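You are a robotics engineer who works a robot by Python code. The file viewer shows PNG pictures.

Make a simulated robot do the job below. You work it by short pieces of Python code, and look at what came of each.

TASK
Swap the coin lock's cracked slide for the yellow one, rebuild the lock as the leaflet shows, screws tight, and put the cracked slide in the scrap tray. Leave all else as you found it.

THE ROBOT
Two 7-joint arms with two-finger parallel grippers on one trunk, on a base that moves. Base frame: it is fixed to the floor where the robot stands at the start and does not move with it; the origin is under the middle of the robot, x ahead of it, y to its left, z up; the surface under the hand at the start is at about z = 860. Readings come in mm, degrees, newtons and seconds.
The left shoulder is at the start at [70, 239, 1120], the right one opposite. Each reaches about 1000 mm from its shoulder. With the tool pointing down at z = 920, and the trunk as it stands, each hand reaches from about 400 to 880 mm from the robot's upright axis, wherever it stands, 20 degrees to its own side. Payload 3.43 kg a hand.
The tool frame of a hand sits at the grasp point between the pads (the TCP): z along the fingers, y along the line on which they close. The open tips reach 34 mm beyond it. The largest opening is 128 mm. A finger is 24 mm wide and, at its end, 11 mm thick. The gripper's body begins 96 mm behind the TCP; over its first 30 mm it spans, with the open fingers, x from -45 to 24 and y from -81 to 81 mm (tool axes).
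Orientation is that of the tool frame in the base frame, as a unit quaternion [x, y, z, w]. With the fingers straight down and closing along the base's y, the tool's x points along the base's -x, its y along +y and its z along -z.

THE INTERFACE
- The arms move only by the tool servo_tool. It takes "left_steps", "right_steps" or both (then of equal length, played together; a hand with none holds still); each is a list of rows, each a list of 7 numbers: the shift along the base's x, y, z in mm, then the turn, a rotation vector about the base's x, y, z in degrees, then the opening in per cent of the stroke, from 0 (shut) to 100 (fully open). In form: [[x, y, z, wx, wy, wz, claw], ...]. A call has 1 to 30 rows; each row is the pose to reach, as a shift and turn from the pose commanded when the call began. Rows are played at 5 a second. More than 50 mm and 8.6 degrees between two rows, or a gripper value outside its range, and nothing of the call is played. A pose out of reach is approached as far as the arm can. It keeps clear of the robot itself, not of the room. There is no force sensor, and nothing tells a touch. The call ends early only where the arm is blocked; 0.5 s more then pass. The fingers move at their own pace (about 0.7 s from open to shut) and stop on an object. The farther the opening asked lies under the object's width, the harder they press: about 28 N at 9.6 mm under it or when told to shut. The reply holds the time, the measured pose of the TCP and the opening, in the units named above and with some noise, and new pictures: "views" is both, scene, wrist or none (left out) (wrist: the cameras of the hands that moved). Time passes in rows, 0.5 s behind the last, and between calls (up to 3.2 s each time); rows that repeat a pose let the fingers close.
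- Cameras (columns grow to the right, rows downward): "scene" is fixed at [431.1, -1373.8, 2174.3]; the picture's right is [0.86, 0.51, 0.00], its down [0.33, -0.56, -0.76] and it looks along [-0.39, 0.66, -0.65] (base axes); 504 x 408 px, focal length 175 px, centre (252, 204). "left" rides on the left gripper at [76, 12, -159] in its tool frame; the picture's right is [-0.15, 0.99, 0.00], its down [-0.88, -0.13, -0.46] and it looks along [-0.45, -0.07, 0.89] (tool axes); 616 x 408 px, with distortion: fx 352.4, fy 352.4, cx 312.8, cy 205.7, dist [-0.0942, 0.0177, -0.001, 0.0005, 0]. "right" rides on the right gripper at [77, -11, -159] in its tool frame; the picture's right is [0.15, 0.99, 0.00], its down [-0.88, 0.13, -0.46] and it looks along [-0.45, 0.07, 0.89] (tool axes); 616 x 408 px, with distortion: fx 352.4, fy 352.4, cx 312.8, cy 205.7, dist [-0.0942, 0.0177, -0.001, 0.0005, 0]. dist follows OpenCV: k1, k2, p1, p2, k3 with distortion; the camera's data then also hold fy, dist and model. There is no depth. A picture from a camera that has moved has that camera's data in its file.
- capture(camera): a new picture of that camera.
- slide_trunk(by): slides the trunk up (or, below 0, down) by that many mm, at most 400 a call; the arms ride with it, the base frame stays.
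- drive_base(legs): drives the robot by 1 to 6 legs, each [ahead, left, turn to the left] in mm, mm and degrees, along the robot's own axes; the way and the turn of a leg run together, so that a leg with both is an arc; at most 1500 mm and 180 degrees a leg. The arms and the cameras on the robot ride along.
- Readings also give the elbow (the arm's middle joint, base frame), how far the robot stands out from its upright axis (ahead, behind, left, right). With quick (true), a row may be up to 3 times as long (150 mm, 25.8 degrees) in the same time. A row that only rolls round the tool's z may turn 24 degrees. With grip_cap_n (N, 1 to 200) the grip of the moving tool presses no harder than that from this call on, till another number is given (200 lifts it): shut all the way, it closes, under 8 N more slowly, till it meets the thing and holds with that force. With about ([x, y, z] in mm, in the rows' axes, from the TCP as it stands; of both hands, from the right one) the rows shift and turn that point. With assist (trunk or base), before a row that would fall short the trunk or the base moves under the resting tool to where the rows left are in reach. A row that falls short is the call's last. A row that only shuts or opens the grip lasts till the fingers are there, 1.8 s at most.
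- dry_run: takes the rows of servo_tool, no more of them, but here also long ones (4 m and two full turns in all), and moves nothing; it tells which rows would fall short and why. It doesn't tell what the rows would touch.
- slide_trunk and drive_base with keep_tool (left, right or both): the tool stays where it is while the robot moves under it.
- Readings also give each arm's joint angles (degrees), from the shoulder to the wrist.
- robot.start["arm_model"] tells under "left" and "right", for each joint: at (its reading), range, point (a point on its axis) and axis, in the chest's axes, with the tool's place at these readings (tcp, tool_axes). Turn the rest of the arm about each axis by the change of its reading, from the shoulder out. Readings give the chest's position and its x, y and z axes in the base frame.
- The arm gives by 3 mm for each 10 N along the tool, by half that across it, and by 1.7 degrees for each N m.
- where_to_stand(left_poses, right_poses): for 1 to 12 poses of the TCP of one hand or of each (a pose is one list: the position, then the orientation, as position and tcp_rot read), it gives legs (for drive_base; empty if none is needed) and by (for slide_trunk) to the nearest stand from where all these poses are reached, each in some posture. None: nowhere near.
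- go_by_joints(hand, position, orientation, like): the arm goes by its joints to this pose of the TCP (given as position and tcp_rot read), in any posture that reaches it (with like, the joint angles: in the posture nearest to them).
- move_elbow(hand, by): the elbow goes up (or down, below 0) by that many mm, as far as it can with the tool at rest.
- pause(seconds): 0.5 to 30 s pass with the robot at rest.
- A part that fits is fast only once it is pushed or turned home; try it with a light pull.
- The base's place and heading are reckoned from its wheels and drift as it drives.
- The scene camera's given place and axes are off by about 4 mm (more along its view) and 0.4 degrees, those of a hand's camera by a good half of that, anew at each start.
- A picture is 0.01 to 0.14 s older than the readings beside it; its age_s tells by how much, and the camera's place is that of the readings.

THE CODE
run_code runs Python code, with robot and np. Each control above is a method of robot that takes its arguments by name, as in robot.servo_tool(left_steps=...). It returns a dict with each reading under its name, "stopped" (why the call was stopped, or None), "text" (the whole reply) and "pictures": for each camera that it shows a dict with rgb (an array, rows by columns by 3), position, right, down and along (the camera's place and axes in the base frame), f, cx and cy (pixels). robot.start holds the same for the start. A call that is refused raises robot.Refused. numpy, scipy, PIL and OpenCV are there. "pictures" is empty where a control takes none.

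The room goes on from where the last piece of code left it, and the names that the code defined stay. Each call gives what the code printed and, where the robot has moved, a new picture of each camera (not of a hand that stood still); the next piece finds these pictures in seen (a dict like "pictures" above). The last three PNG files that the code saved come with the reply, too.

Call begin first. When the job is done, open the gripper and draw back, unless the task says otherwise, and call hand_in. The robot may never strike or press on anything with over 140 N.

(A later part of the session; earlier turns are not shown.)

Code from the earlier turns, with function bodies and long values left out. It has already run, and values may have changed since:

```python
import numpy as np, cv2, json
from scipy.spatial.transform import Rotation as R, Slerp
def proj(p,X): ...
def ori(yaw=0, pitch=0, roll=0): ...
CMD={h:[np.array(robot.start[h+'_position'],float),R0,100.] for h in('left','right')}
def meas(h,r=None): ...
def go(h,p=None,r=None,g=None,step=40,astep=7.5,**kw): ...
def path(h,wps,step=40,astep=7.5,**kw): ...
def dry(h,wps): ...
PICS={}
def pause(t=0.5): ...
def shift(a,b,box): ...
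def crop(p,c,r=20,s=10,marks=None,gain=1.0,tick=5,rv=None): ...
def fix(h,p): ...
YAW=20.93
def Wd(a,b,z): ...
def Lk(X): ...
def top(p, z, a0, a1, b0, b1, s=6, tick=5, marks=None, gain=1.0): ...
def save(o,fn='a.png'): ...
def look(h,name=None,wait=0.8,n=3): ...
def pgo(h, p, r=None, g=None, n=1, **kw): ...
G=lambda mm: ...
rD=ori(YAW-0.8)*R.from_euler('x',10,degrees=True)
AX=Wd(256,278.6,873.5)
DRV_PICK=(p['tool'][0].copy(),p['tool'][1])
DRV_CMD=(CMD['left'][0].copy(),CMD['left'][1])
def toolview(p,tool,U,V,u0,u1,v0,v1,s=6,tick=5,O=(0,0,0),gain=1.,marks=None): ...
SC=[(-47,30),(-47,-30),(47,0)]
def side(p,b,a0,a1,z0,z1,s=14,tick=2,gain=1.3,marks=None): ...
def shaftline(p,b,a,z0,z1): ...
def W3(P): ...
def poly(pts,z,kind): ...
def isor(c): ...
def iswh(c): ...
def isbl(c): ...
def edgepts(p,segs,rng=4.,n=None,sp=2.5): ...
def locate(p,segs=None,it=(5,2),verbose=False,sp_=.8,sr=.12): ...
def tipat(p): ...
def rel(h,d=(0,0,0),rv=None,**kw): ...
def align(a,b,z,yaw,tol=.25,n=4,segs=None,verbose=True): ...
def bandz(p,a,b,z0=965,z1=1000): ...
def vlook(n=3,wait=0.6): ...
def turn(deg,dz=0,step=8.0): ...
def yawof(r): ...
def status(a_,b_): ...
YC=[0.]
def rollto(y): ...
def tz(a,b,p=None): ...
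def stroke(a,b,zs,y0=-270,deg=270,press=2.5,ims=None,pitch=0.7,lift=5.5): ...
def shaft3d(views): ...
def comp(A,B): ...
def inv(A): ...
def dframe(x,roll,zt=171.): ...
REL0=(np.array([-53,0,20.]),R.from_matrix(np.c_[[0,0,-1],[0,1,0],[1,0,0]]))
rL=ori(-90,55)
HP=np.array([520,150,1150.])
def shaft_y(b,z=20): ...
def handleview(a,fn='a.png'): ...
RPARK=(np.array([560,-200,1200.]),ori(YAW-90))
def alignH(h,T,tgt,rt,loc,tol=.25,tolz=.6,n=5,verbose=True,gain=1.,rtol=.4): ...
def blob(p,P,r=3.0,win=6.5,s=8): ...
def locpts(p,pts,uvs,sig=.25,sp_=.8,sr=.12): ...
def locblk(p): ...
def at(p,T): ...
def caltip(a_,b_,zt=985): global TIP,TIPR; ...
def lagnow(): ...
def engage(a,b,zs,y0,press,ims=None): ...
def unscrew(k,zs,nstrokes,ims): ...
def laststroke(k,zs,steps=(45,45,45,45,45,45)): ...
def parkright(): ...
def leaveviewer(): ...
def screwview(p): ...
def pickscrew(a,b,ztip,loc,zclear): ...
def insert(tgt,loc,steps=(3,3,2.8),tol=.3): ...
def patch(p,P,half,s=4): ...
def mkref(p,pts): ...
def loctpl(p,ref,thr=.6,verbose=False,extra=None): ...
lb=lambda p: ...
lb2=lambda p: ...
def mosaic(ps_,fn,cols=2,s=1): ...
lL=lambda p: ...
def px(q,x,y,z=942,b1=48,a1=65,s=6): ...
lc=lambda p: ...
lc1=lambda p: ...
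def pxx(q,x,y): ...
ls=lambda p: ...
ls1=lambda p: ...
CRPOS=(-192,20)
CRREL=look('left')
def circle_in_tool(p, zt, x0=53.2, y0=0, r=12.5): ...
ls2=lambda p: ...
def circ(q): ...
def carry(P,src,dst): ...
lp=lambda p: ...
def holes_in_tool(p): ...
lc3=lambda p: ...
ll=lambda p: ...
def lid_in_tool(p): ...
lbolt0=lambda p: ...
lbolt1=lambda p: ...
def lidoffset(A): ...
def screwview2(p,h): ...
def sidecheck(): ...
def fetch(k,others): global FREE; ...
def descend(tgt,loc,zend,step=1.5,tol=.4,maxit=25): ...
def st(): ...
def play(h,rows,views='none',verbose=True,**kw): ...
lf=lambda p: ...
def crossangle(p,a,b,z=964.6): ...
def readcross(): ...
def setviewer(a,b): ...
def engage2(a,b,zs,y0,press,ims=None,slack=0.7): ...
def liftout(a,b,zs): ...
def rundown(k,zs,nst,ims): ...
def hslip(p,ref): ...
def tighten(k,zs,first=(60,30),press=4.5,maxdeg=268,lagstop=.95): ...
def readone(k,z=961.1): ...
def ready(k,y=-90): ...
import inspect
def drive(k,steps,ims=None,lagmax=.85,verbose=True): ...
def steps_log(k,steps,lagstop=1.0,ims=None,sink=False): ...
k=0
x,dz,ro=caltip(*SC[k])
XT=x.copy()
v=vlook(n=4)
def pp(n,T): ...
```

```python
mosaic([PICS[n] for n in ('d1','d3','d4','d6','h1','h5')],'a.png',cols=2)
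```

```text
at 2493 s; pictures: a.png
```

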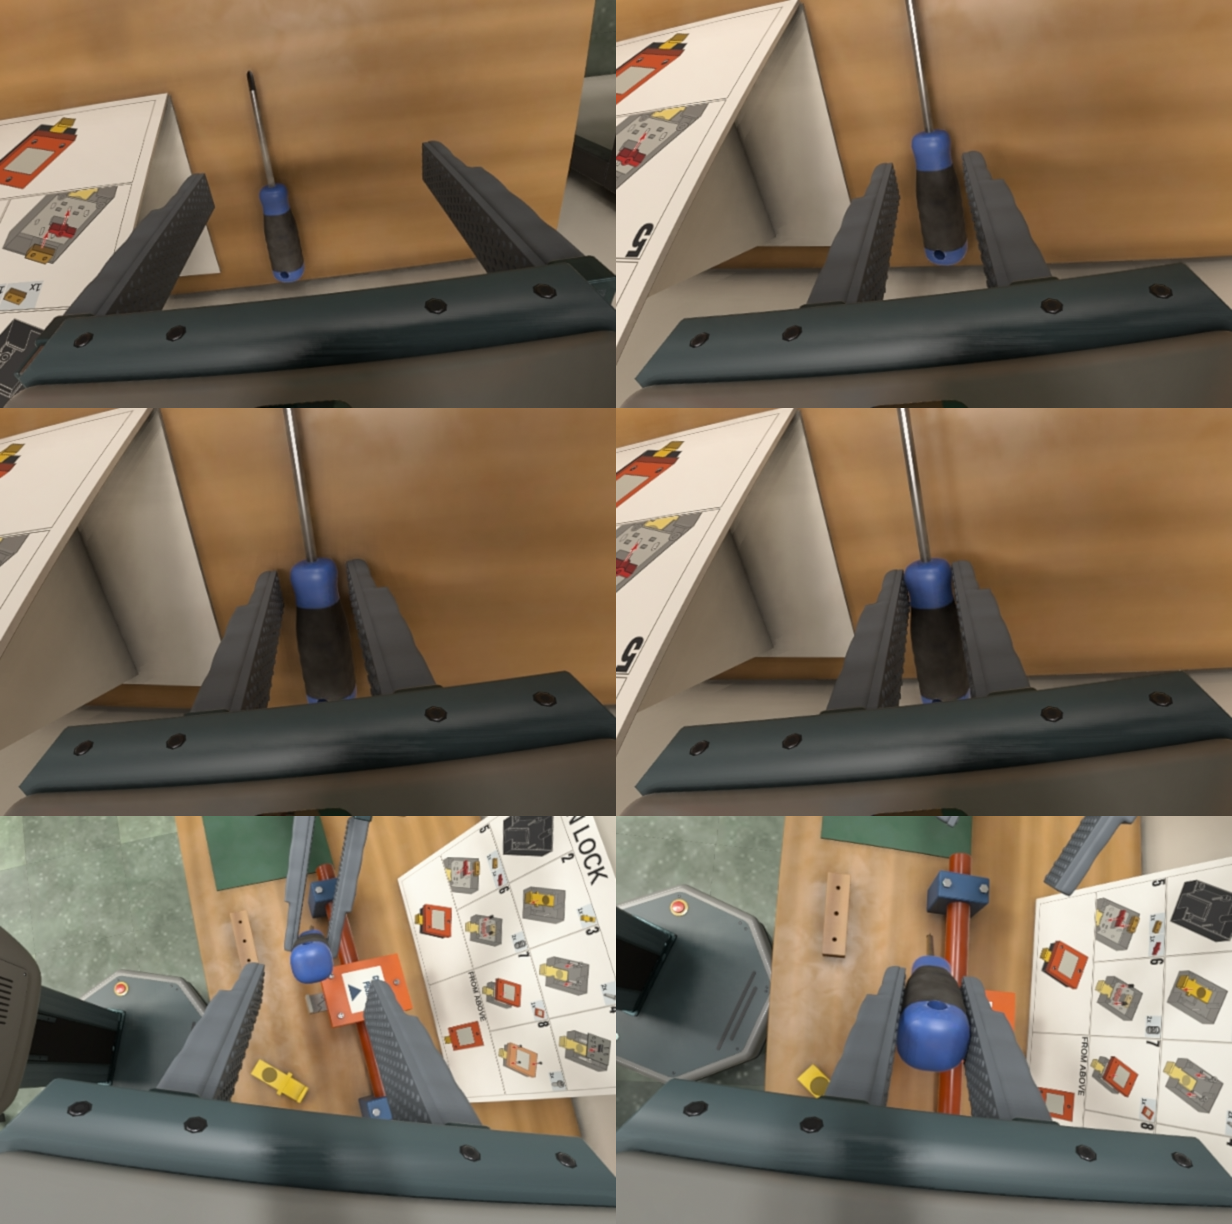

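```python
REL1=(np.array([-53.,0,26.]),REL0[1]*R.from_euler('z',9,degrees=True))
RP1=comp((HP,rL),REL1)
pre=HP+rL.apply([0,0,-130])
a,b=SC[2]
path('left',[(CMD['left'][0]+[0,0,40],None,None),(Wd(-60,150,1110),ori(YAW-130),None),(pre,rL,G(55))],step=30,verbose=False)
print(meas('left'))
dry('right',[(RP1[0]+[0,-120,40],RP1[1],None),(RP1[0],RP1[1],None)])
```

```text
(array([ 520.9,  257.7, 1224.6]), Rotation.from_matrix(array([[-0.01,  1.  , -0.  ],
                            [ 0.57,  0.  , -0.82],
                            [-0.82, -0.01, -0.57]])), 94.6)
every row is in reach
at 2498 s; pictures: scene, left
```

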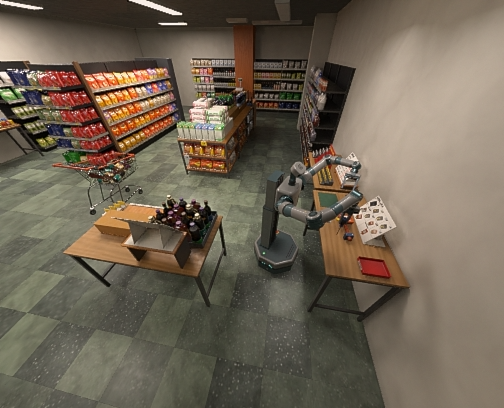

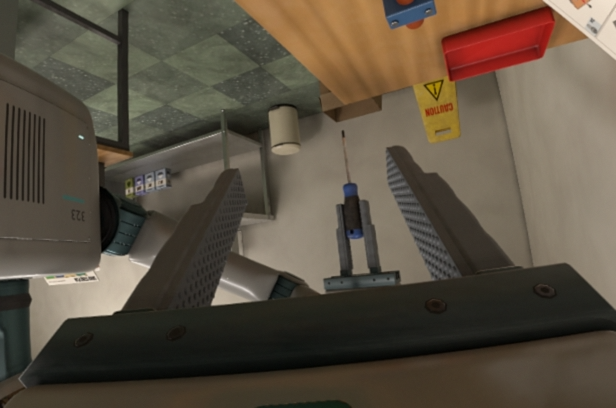

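```python
path('right',[(RP1[0]+[0,-120,40],RP1[1],None),(RP1[0],RP1[1],None)],step=30,verbose=False)
pgo('right',RP1[0],RP1[1],n=1)
pgo('left',HP+rL.apply([0,0,-55]),rL,G(50),n=1,grip_cap_n=200)
pl=look('left'); pr=look('right')
print(meas('left')[2],meas('right')[2])
rel_=comp(inv(pl['tool']),pr['tool']); print(rel_[0], rel_[1].as_matrix())
ax0=rel_[0]+rel_[1].apply([XT[0]-XT[2]*118,XT[1]-XT[3]*118,53]); print('collar in left',ax0)
mosaic([toolview(pl,pl['tool'],(0,1,0),(1,0,0),-40,40,-70,130,4,tick=10,O=(0,0,ax0[2]),marks=[(ax0[1],ax0[0]),(0,119)])],'a.png',cols=1)
```

```text
49.8 33.0
[-53.31  -1.22  80.01] [[-0.   -0.01  1.  ]
 [ 0.16  0.99  0.01]
 [-0.99  0.16 -0.  ]]
collar in left [-0.31 -1.29 80.87]
at 2510 s; pictures: scene, right, left, a.png
```

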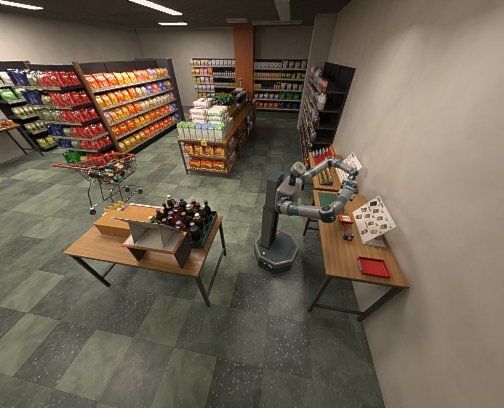

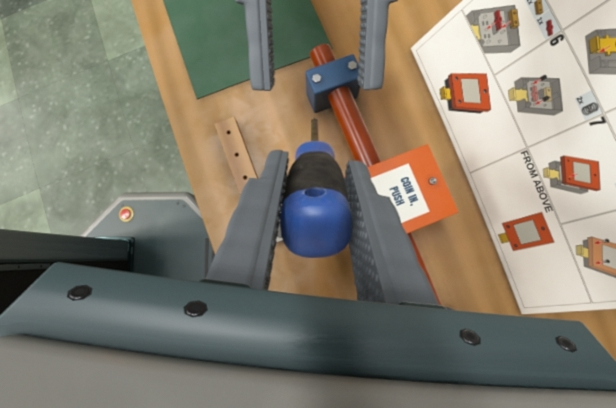

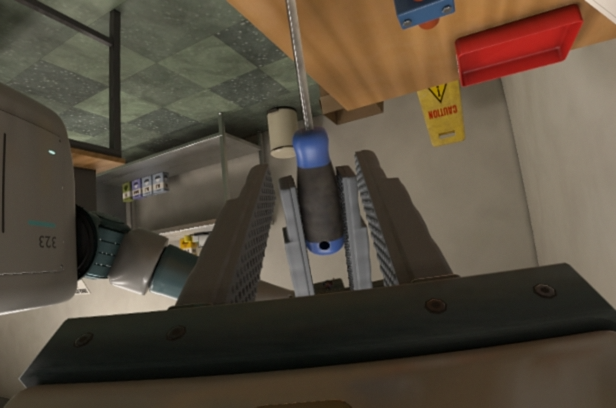

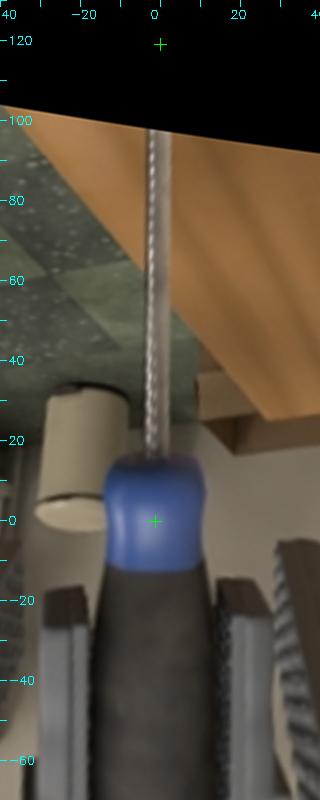

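```python
go('left',CMD['left'][0]+rL.apply([0,-1.2,ax0[2]-26.5]),step=12,verbose=False)
pl=look('left'); pr=look('right')
rel_=comp(inv(pl['tool']),pr['tool'])
ax0=rel_[0]+rel_[1].apply([XT[0]-XT[2]*118,XT[1]-XT[3]*118,53]); print('collar in left',ax0)
mosaic([toolview(q,q['tool'],(0,1,0),(1,0,0),-40,40,-60,80,5,tick=10,O=(0,0,26.5),marks=[(0,0)]) for q in (pl,fix('left',PICS['d4']) if 'tool' not in PICS['d4'] else PICS['d4'])],'a.png',cols=2)
```

```text
collar in left [-0.2  -0.52 26.96]
at 2513 s; pictures: scene, left, a.png
```

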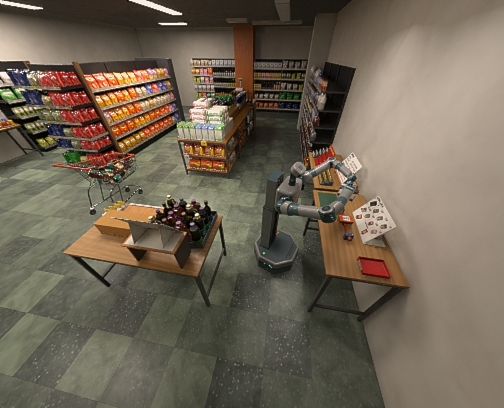

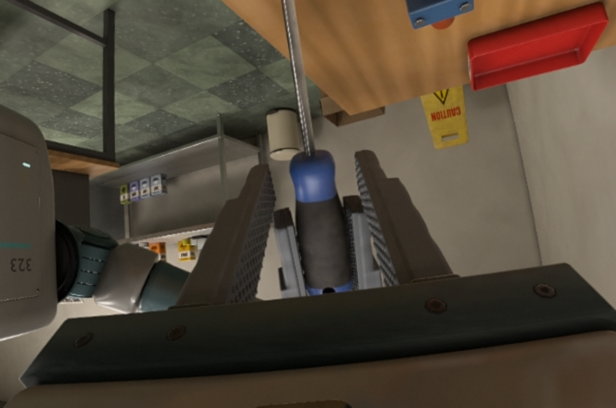

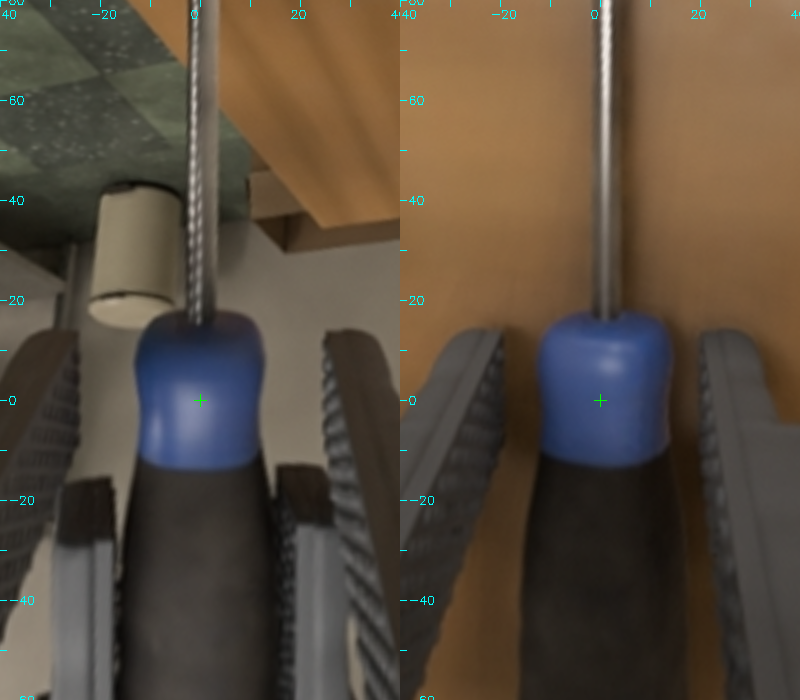

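```python
go('left',g=0,verbose=False,grip_cap_n=200); pause(1.0)
print(meas('left')[2],meas('right')[2])
pl=look('left')
save(toolview(pl,pl['tool'],(0,1,0),(1,0,0),-40,40,-60,80,5,tick=10,O=(0,0,26.5),marks=[(0,0)]))
```

```text
26.0 33.0
at 2516 s; pictures: scene, left, a.png
```

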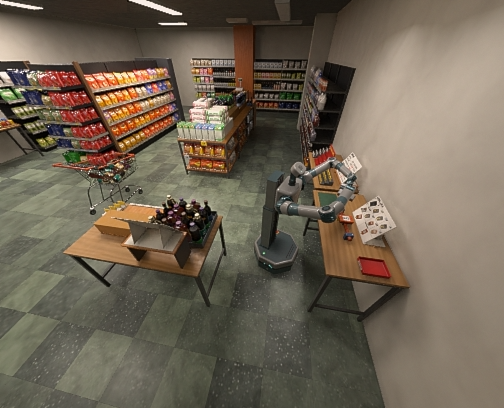

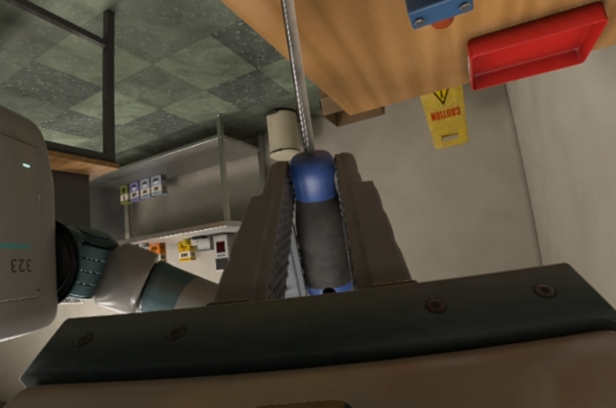

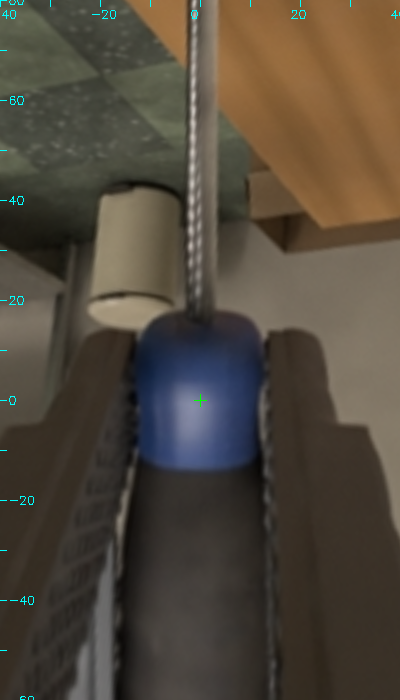

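```python
go('right',g=G(50),verbose=False); pause(.8)
print(meas('left')[2],meas('right')[2])
go('right',CMD['right'][0]+CMD['right'][1].apply([0,0,-110]),step=15,verbose=False)
pl=look('left'); print(meas('left')[2])
save(toolview(pl,pl['tool'],(0,1,0),(1,0,0),-40,40,-60,80,5,tick=10,O=(0,0,26.5),marks=[(0,0)]))
print(Lk(HP))
```

```text
26.0 50.0
26.0
[ -80.63   44.49 1150.  ]
at 2520 s; pictures: scene, right, a.png
```

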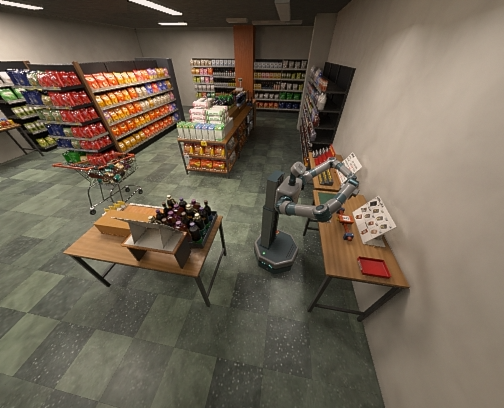

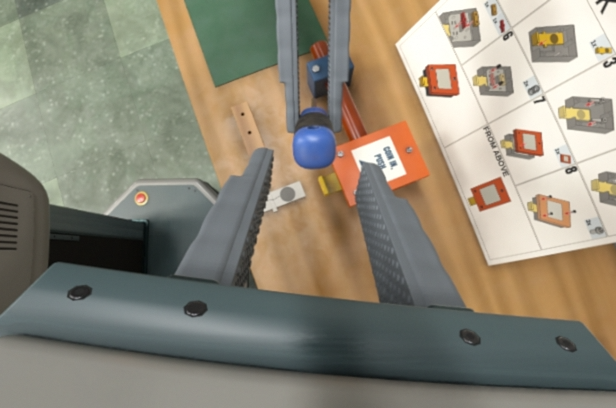

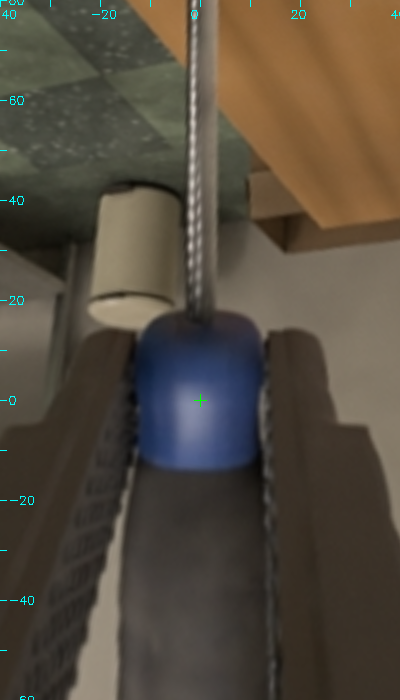

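```python
path('right',[(CMD['right'][0]+[0,-100,0],None,None),(RPARK[0],RPARK[1],None)],step=35,verbose=False)
hov=DRV_CMD[0]+rD.apply([0,0,-60])
wps=[(Wd(-70,230,1130),ori(YAW-55,28),None),(Wd(60,320,1100),rD,None),(Wd(200,320,1010),rD,None),(hov,rD,None)]
dry('left',wps)
path('left',wps,step=25,astep=6,verbose=False)
pl=look('left'); print(meas('left')[2],Lk(pl['tool'][0]),Lk(hov))
mosaic([pl,PICS['d3']],'a.png',cols=2)
```

```text
every row is in reach
26.0 [257.66 296.54 957.94] [256.21 293.71 959.18]
at 2532 s; pictures: scene, right, left, a.png
```

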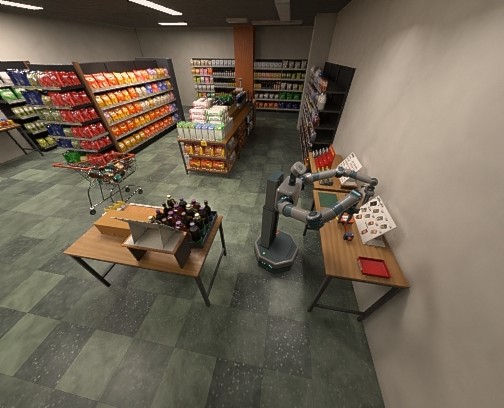

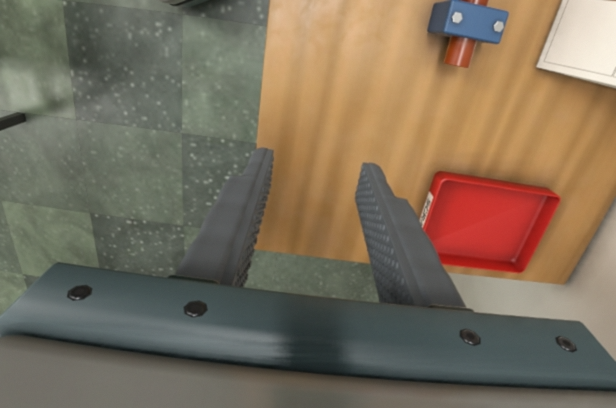

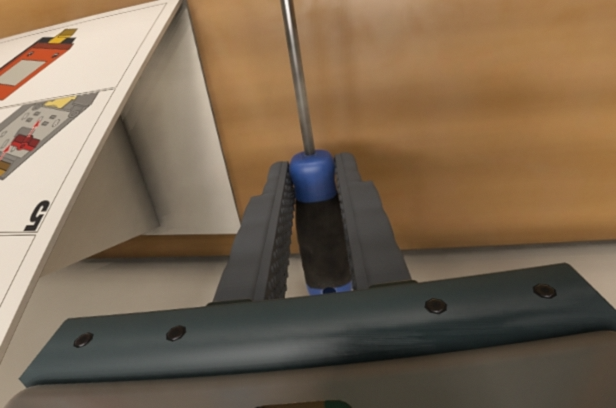

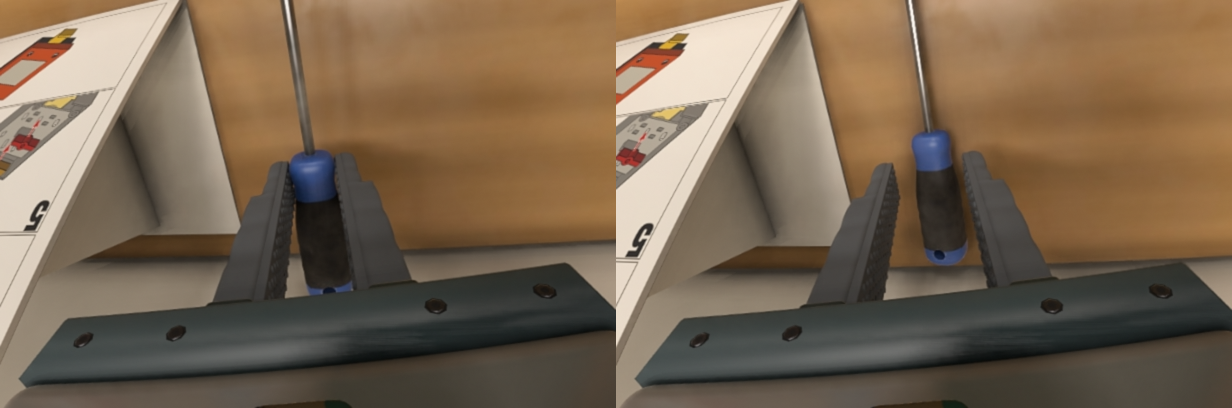

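```python
tgt=Wd(252.5,283.8,903.6)
go('left',tgt+rD.apply([0,0,-12])+(CMD['left'][0]-pl['tool'][0]),rD,step=15,verbose=False)
pl=look('left'); e=tgt+rD.apply([0,0,-12])-pl['tool'][0]; print(Lk(pl['tool'][0]),e,np.degrees((rD*pl['tool'][1].inv()).as_rotvec()))
ref=pl; ims=[pl]
go('left',CMD['left'][0]+e+rD.apply([0,0,8]),step=4,verbose=False)
for i in range(3):
    pl=look('left'); print(Lk(pl['tool'][0]),Lk(CMD['left'][0]),meas('left')[2],shift(ref,pl,(280,10,320,170)),shift(ref,pl,(305,270,355,293))); ims.append(pl)
    if i<2: go('left',CMD['left'][0]+rD.apply([0,0,2]),verbose=False)
mosaic(ims,'a.png',cols=2)
```

```text
[250.72 285.12 916.14] [ 1.42  1.35 -0.72] [-0.03 -0.22  0.1 ]
[252.88 282.92 907.23] [252.86 282.42 908.06] 26.0 [-0.07 -0.29] [-0.05 -0.02]
[253.94 284.35 905.03] [252.86 282.07 906.09] 26.0 [-0.1  -0.35] [-0.02 -0.01]
[253.94 284.81 902.82] [252.85 281.73 904.12] 25.9 [-0.11 -0.47] [-0.05 -0.01]
at 2539 s; pictures: scene, left, a.png
```

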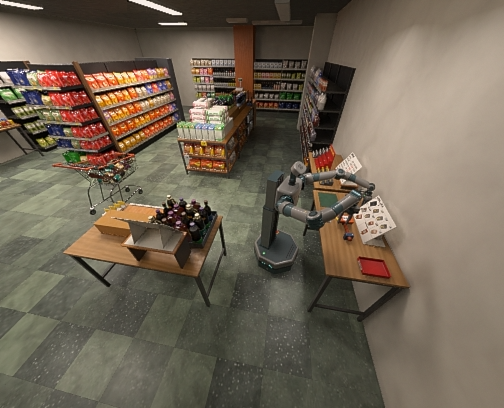

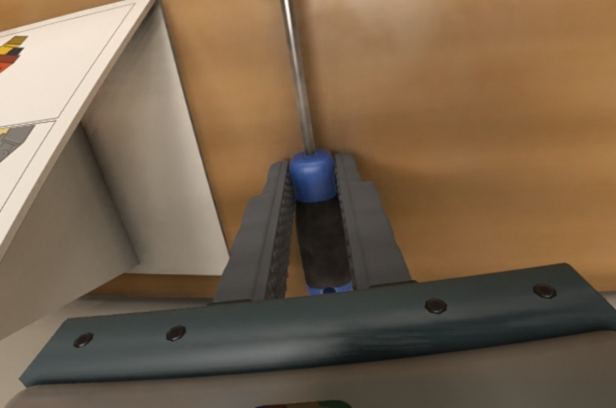

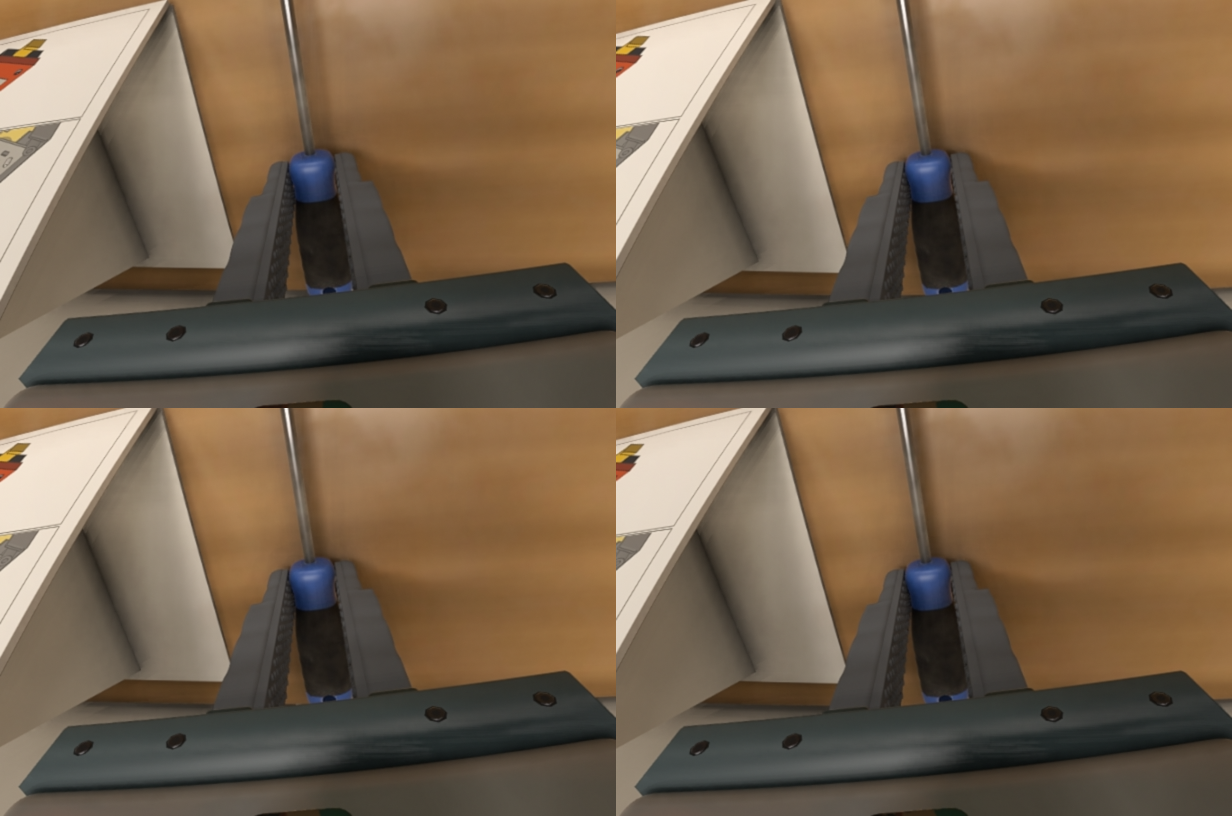

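```python
for i in range(3):
    z0=pl['tool'][0][2]
    go('left',CMD['left'][0]+[0,0,-1.3],verbose=False)
    pl=look('left'); s1=shift(ref,pl,(280,10,320,170)); s2=shift(ref,pl,(305,270,355,293)); print(Lk(pl['tool'][0]),Lk(CMD['left'][0]),meas('left')[2],s1,s2)
    if z0-pl['tool'][0][2]<.6 or np.abs(s2).max()>.4: break
```

```text
[253.45 283.98 903.08] [252.85 281.73 902.82] 25.9 [-0.13 -0.39] [-0.03 -0.04]
at 2540 s; pictures: scene
```

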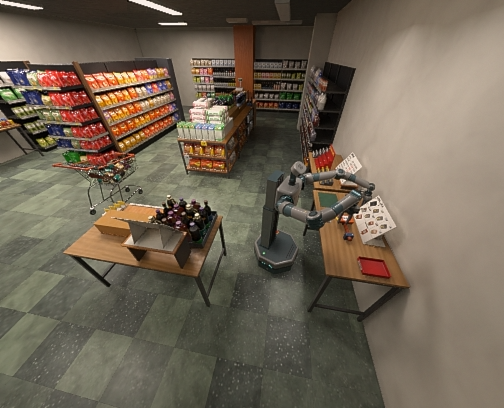

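```python
go('left',CMD['left'][0]+[0,0,-1.5],verbose=False)
pl=look('left'); s1=shift(ref,pl,(280,10,320,170)); s2=shift(ref,pl,(305,270,355,293)); print(Lk(pl['tool'][0]),Lk(CMD['left'][0]),meas('left')[2],s1,s2)
```

```text
[252.8 283.2 901.7] [252.85 281.73 901.32] 25.9 [-0.12 -0.4 ] [-0.03 -0.02]
at 2541 s; pictures: scene
```

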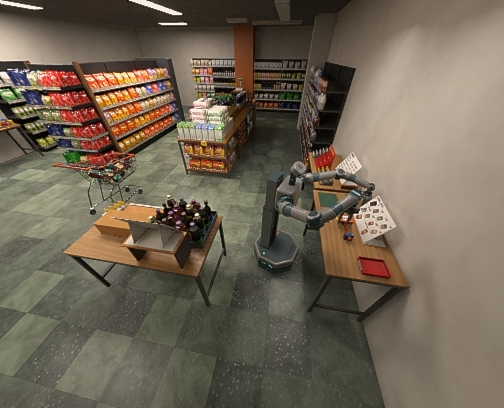

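```python
for i in range(2):
    go('left',CMD['left'][0]+[0,0,-1.1],verbose=False)
    pl=look('left'); s1=shift(ref,pl,(280,10,320,170)); s2=shift(ref,pl,(305,270,355,293)); print(Lk(pl['tool'][0]),Lk(CMD['left'][0]),meas('left')[2],s1,s2)
    if np.abs(s2).max()>.3 or pl['tool'][0][2]-CMD['left'][0][2]>1.2: break
```

```text
[252.31 283.03 900.86] [252.85 281.73 900.22] 25.9 [-0.11 -0.35] [-0.   -0.01]
[252.27 282.84 900.9 ] [252.85 281.73 899.12] 25.9 [-0.13 -0.37] [-0.03 -0.01]
at 2544 s; pictures: scene
```

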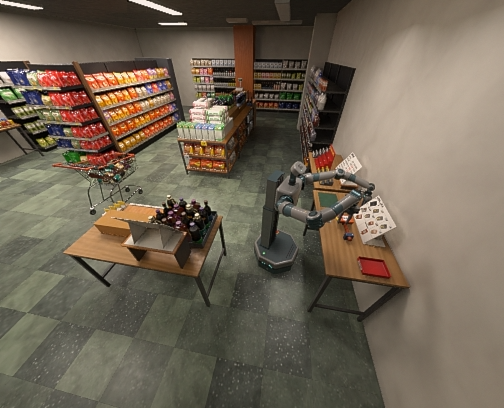

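```python
go('left',CMD['left'][0]+[0,0,1.3],verbose=False)
go('left',g=G(31),verbose=False); pause(.5); go('left',g=G(40),verbose=False); pause(.8)
p1=look('left')
go('left',CMD['left'][0]+rD.apply([0,0,-25]),step=8,verbose=False)
go('left',hov,rD,step=15,verbose=False)
p2=look('left')
mosaic([p1,PICS['d4'],p2,PICS['d3']],'a.png',cols=2)
```

```text
at 2551 s; pictures: scene, left, a.png
```

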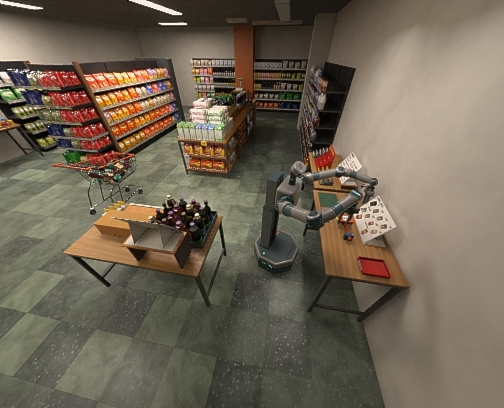

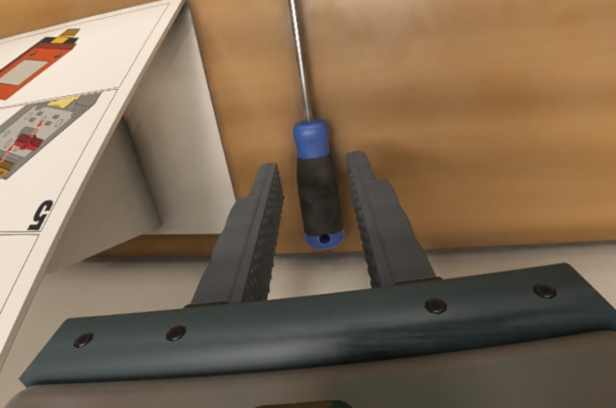

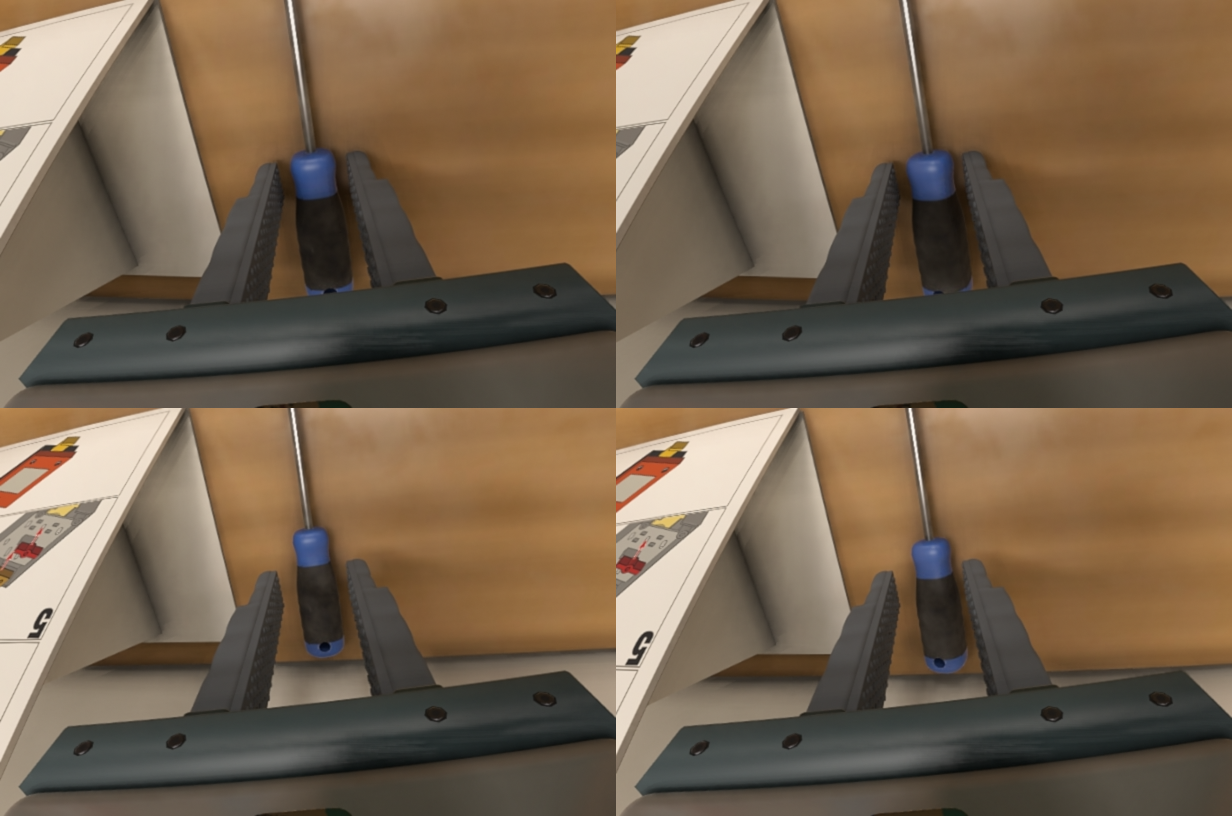

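```python
path('left',[(Wd(200,320,1010),rD,None),(Wd(60,320,1100),rD,None),(Wd(-120,330,1120),ori(YAW),100)],step=30,verbose=False)
pp('CRPOS',CRPOS) if isinstance(CRPOS,tuple) else print(CRPOS); print(CRREL if not isinstance(CRREL,dict) else CRREL.keys())
wps=[(Wd(-170,-60,1120),ori(YAW-90),100),(Wd(-170,21,1010),ori(YAW-90),None)]
dry('right',wps); dry('right',[(Wd(-170,-60,1120),ori(YAW-45),100),(Wd(-170,21,1010),ori(YAW),None),(Wd(-170,21,895),ori(YAW),None)])
```

```text
CRPOS <class 'tuple'> (-192, 20)
dict_keys(['position', 'right', 'down', 'along', 'f', 'cx', 'cy', 'fy', 'dist', 'model', 'age_s', 'rgb', 'tcp', 'J', 'tool', 'h'])
every row is in reach
every row is in reach
at 2555 s; pictures: scene, left
```

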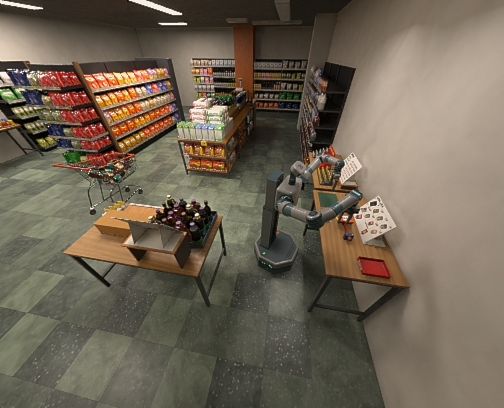

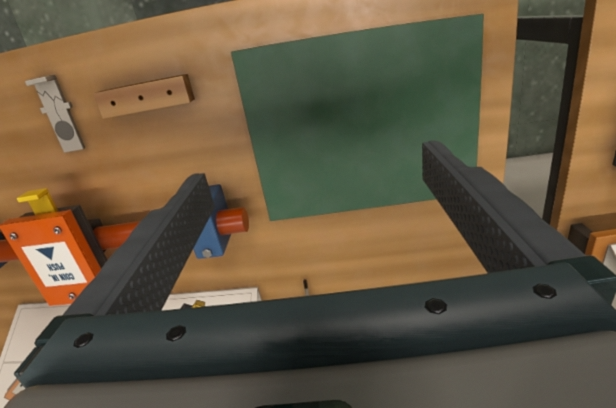

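```python
ptray=look('right')
path('right',[(Wd(-170,-60,1120),ori(YAW-45),100),(Wd(-180,21,1010),ori(YAW),G(60)),(Wd(-180,21,960),None,None)],step=30,verbose=False)
pr=look('right',n=4); print(Lk(pr['tool'][0]))
mosaic([top(pr,865,-225,-95,-20,60,5,tick=10),top(ptray,885,20,290,-560,-330,2.4,tick=20)],'a.png',cols=2)
```

```text
[-180.18   20.88  960.23]
at 2561 s; pictures: scene, right, a.png
```

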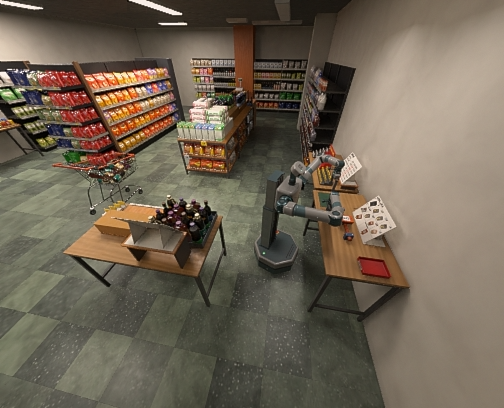

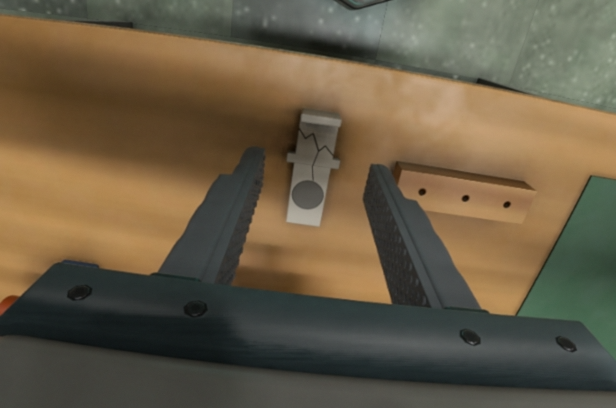

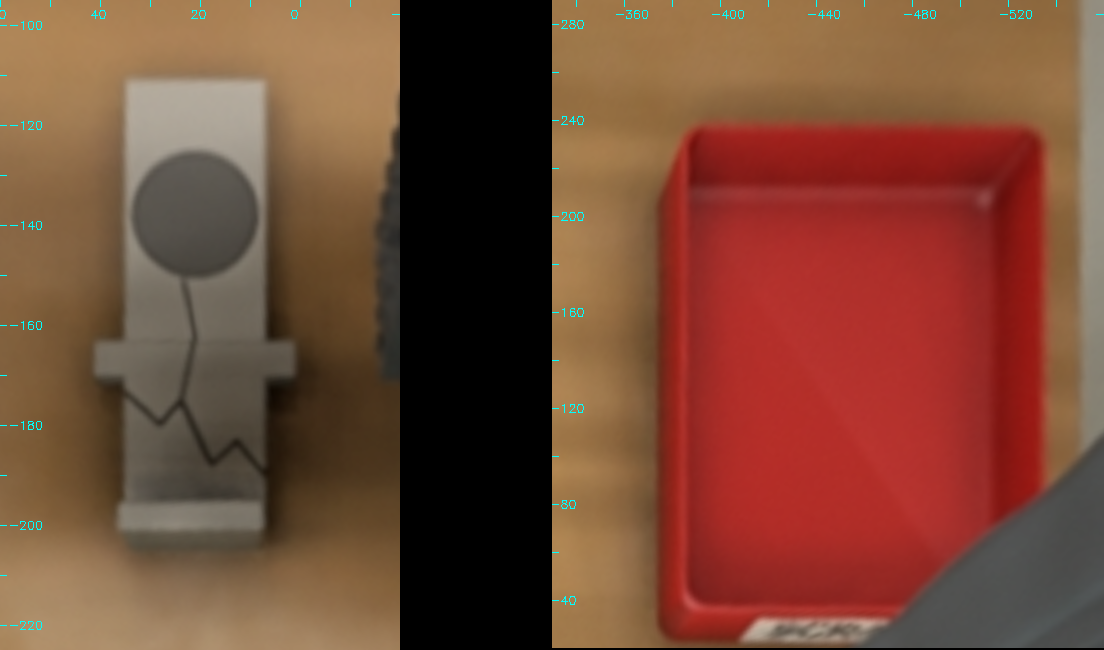

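```python
for yy in (0,-25):
    dry('right',[(Wd(-189,21,1050),ori(YAW),None),(Wd(-150,-220,1050),ori(YAW+yy),None),(Wd(88,-445,1000),None,None),(Wd(88,-445,898),None,None)])
go('right',Wd(-189,21,915),ori(YAW),G(46),step=15,verbose=False)
pr=look('right',n=3); e=Wd(-189,21,915)-pr['tool'][0]; print(Lk(pr['tool'][0]),np.degrees((ori(YAW)*pr['tool'][1].inv()).as_rotvec()))
save(top(pr,865,-225,-135,-20,60,6,tick=10))
```

```text
right hand would fall short: row 6, 7 (row 6: joint 7 at its end (1 is at the shoulder); short by 67.0 mm and 0.0 degrees; no clear posture reaches the last pose from here; it does with the base 100.0 mm ahead and 0.0 to the left; it does with the tool turned by [11.0, -28.0, 0.0] degrees about the base axes; with assist the robot looks for a place from which the rows are in reach)
right hand would fall short: row 6, 7 (row 6: the arm is stretched; short by 22.0 mm and 0.0 degrees; no clear posture reaches the last pose from here; it does with the base 100.0 mm ahead and 0.0 to the left; it does with the tool turned by [20.0, -23.0, 0.0] degrees about the base axes; with assist the robot looks for a place from which the rows are in reach)
[-190.22   21.69  917.89] [ 0.29 -0.05 -0.24]
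at 2563 s; pictures: scene, right, a.png
```

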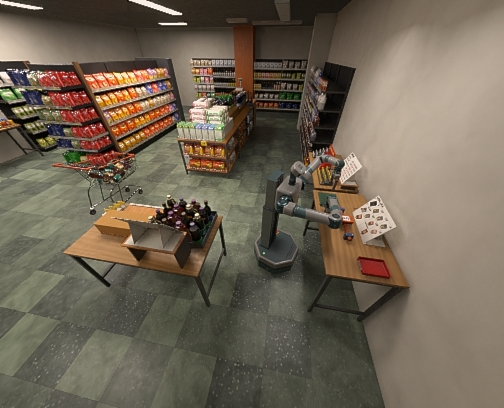

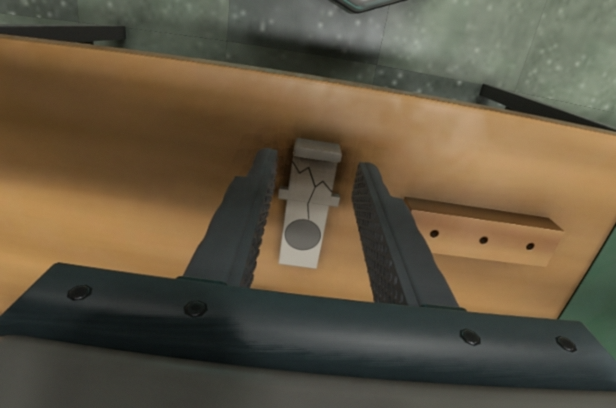

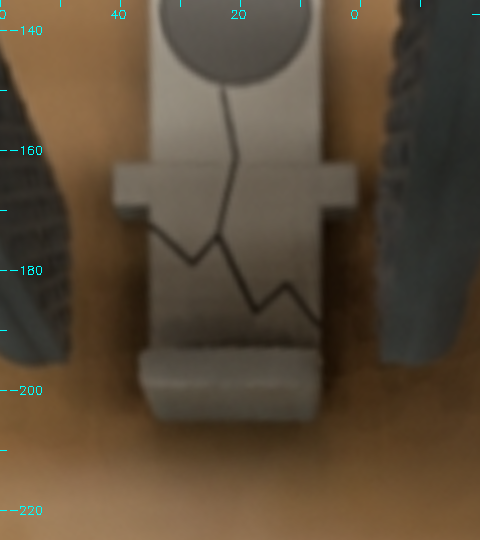

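```python
for yy,pt,aa in ((-30,6,80),(-30,10,85),(-30,14,85),(-45,10,85)):
    print(yy,pt,aa)
    dry('right',[(Wd(-189,21,1030),ori(YAW),None),(Wd(-150,-220,1030),ori(YAW+yy,pt),None),(Wd(aa,-435,960),None,None),(Wd(aa,-435,898),None,None)])
```

```text
-30 6 80
every row is in reach
-30 10 85
every row is in reach
-30 14 85
every row is in reach
-45 10 85
every row is in reach
at 2563 s; pictures: scene
```

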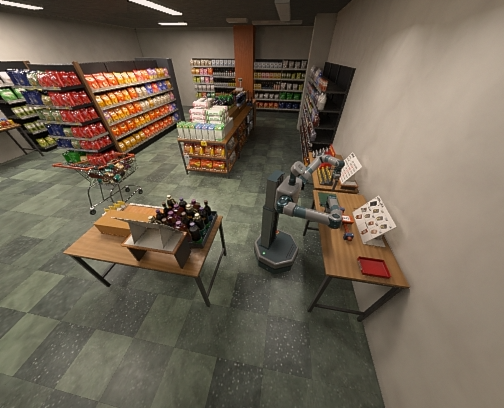

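```python
rg=ori(YAW,4); FTv=np.array([0,0,33.])
tp=lambda a,b,z,r: Wd(a,b,z)-r.apply(FTv)
go('right',tp(-190,21,873,rg),rg,step=8,verbose=False)
pr=look('right',n=3); ft=pr['tool'][0]+pr['tool'][1].apply(FTv); print(Lk(ft))
e=Wd(-190,21,873)-ft
go('right',CMD['right'][0]+e+[0,0,-7],step=4,verbose=False)
pr=look('right',n=3); ft=pr['tool'][0]+pr['tool'][1].apply(FTv); print(Lk(ft))
go('right',CMD['right'][0]+[0,0,862.6-ft[2]],step=2,verbose=False)
pr=look('right',n=3); ft=pr['tool'][0]+pr['tool'][1].apply(FTv); print(Lk(ft))
save(top(pr,865,-225,-135,-20,60,6,tick=10))
```

```text
[-190.3    22.9   873.95]
[-190.19   20.24  866.43]
[-190.57   20.48  862.65]
at 2568 s; pictures: scene, right, a.png
```

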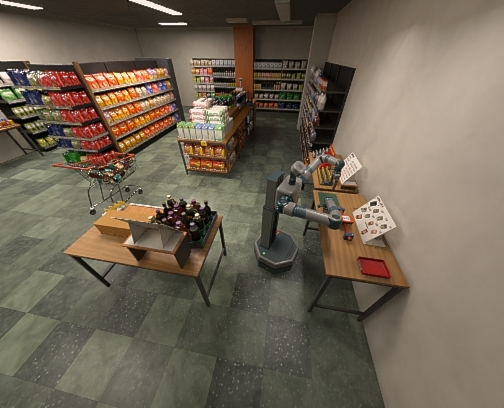

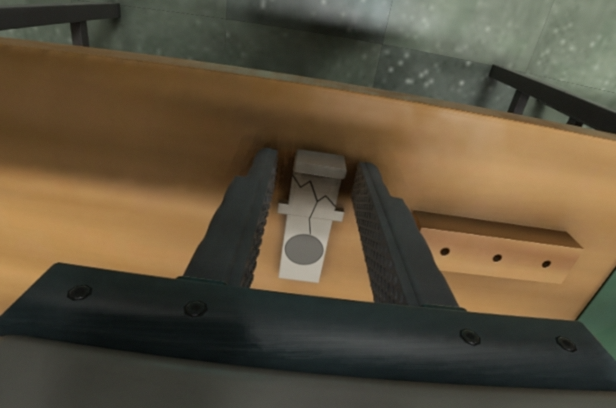

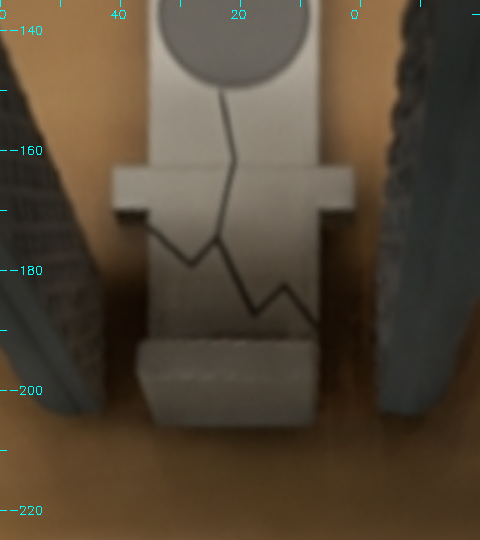

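```python
go('right',g=0,verbose=False,grip_cap_n=18); pause(1.2); print(meas('right')[2])
p1=look('right',n=2)
go('right',CMD['right'][0]+[0,0,25],step=6,verbose=False)
p2=look('right',n=2); print(meas('right')[2], shift(p1,p2,(285,225,325,275)))
mosaic([p1['rgb'][120:310,220:420],p2['rgb'][120:310,220:420]],'a.png',cols=2,s=3)
```

```text
27.4
27.4 [0.19 0.03]
at 2573 s; pictures: scene, right, a.png
```

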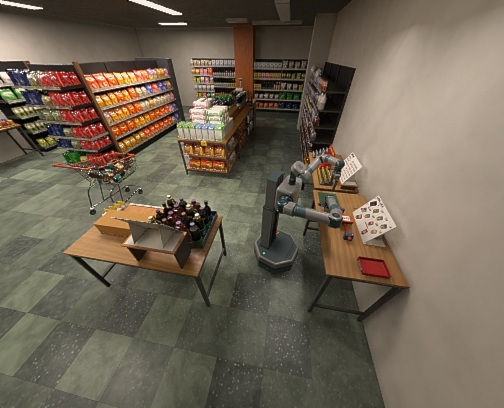

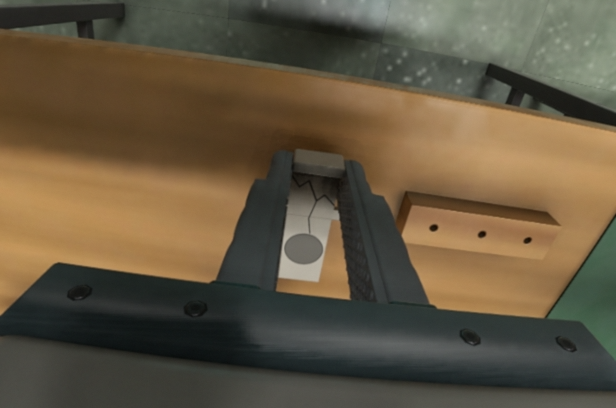

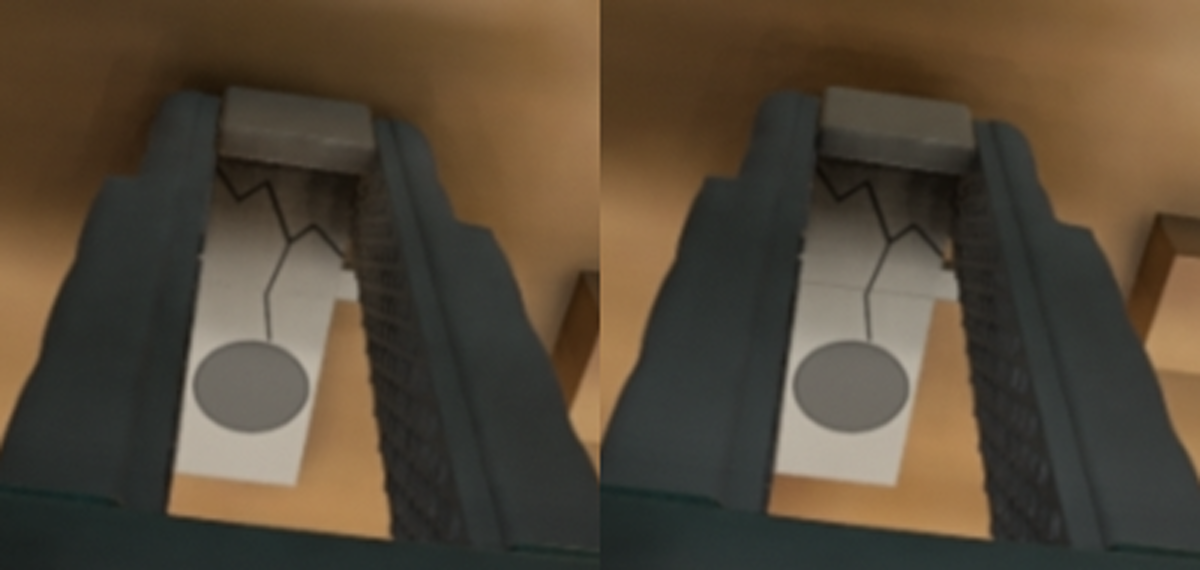

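```python
rt_=ori(YAW-30,6)
wps=[(Wd(-200,21,1030),None,None),(Wd(-160,-220,1030),rt_,None),(tp(82,-435,950,rt_),None,None)]
dry('right',wps+[(tp(82,-435,864,rt_),None,None)])
path('right',wps,step=22,astep=5,verbose=False)
pr=look('right',n=4); ft=pr['tool'][0]+pr['tool'][1].apply(FTv); print(Lk(ft),meas('right')[2],shift(p1,pr,(285,225,325,275)))
save(top(pr,863,0,260,-560,-340,3,tick=10,marks=[(82,-435)]))
```

```text
every row is in reach
[  82.12 -433.28  950.07] 27.4 [ 0.02 -0.04]
at 2582 s; pictures: scene, right, a.png
```

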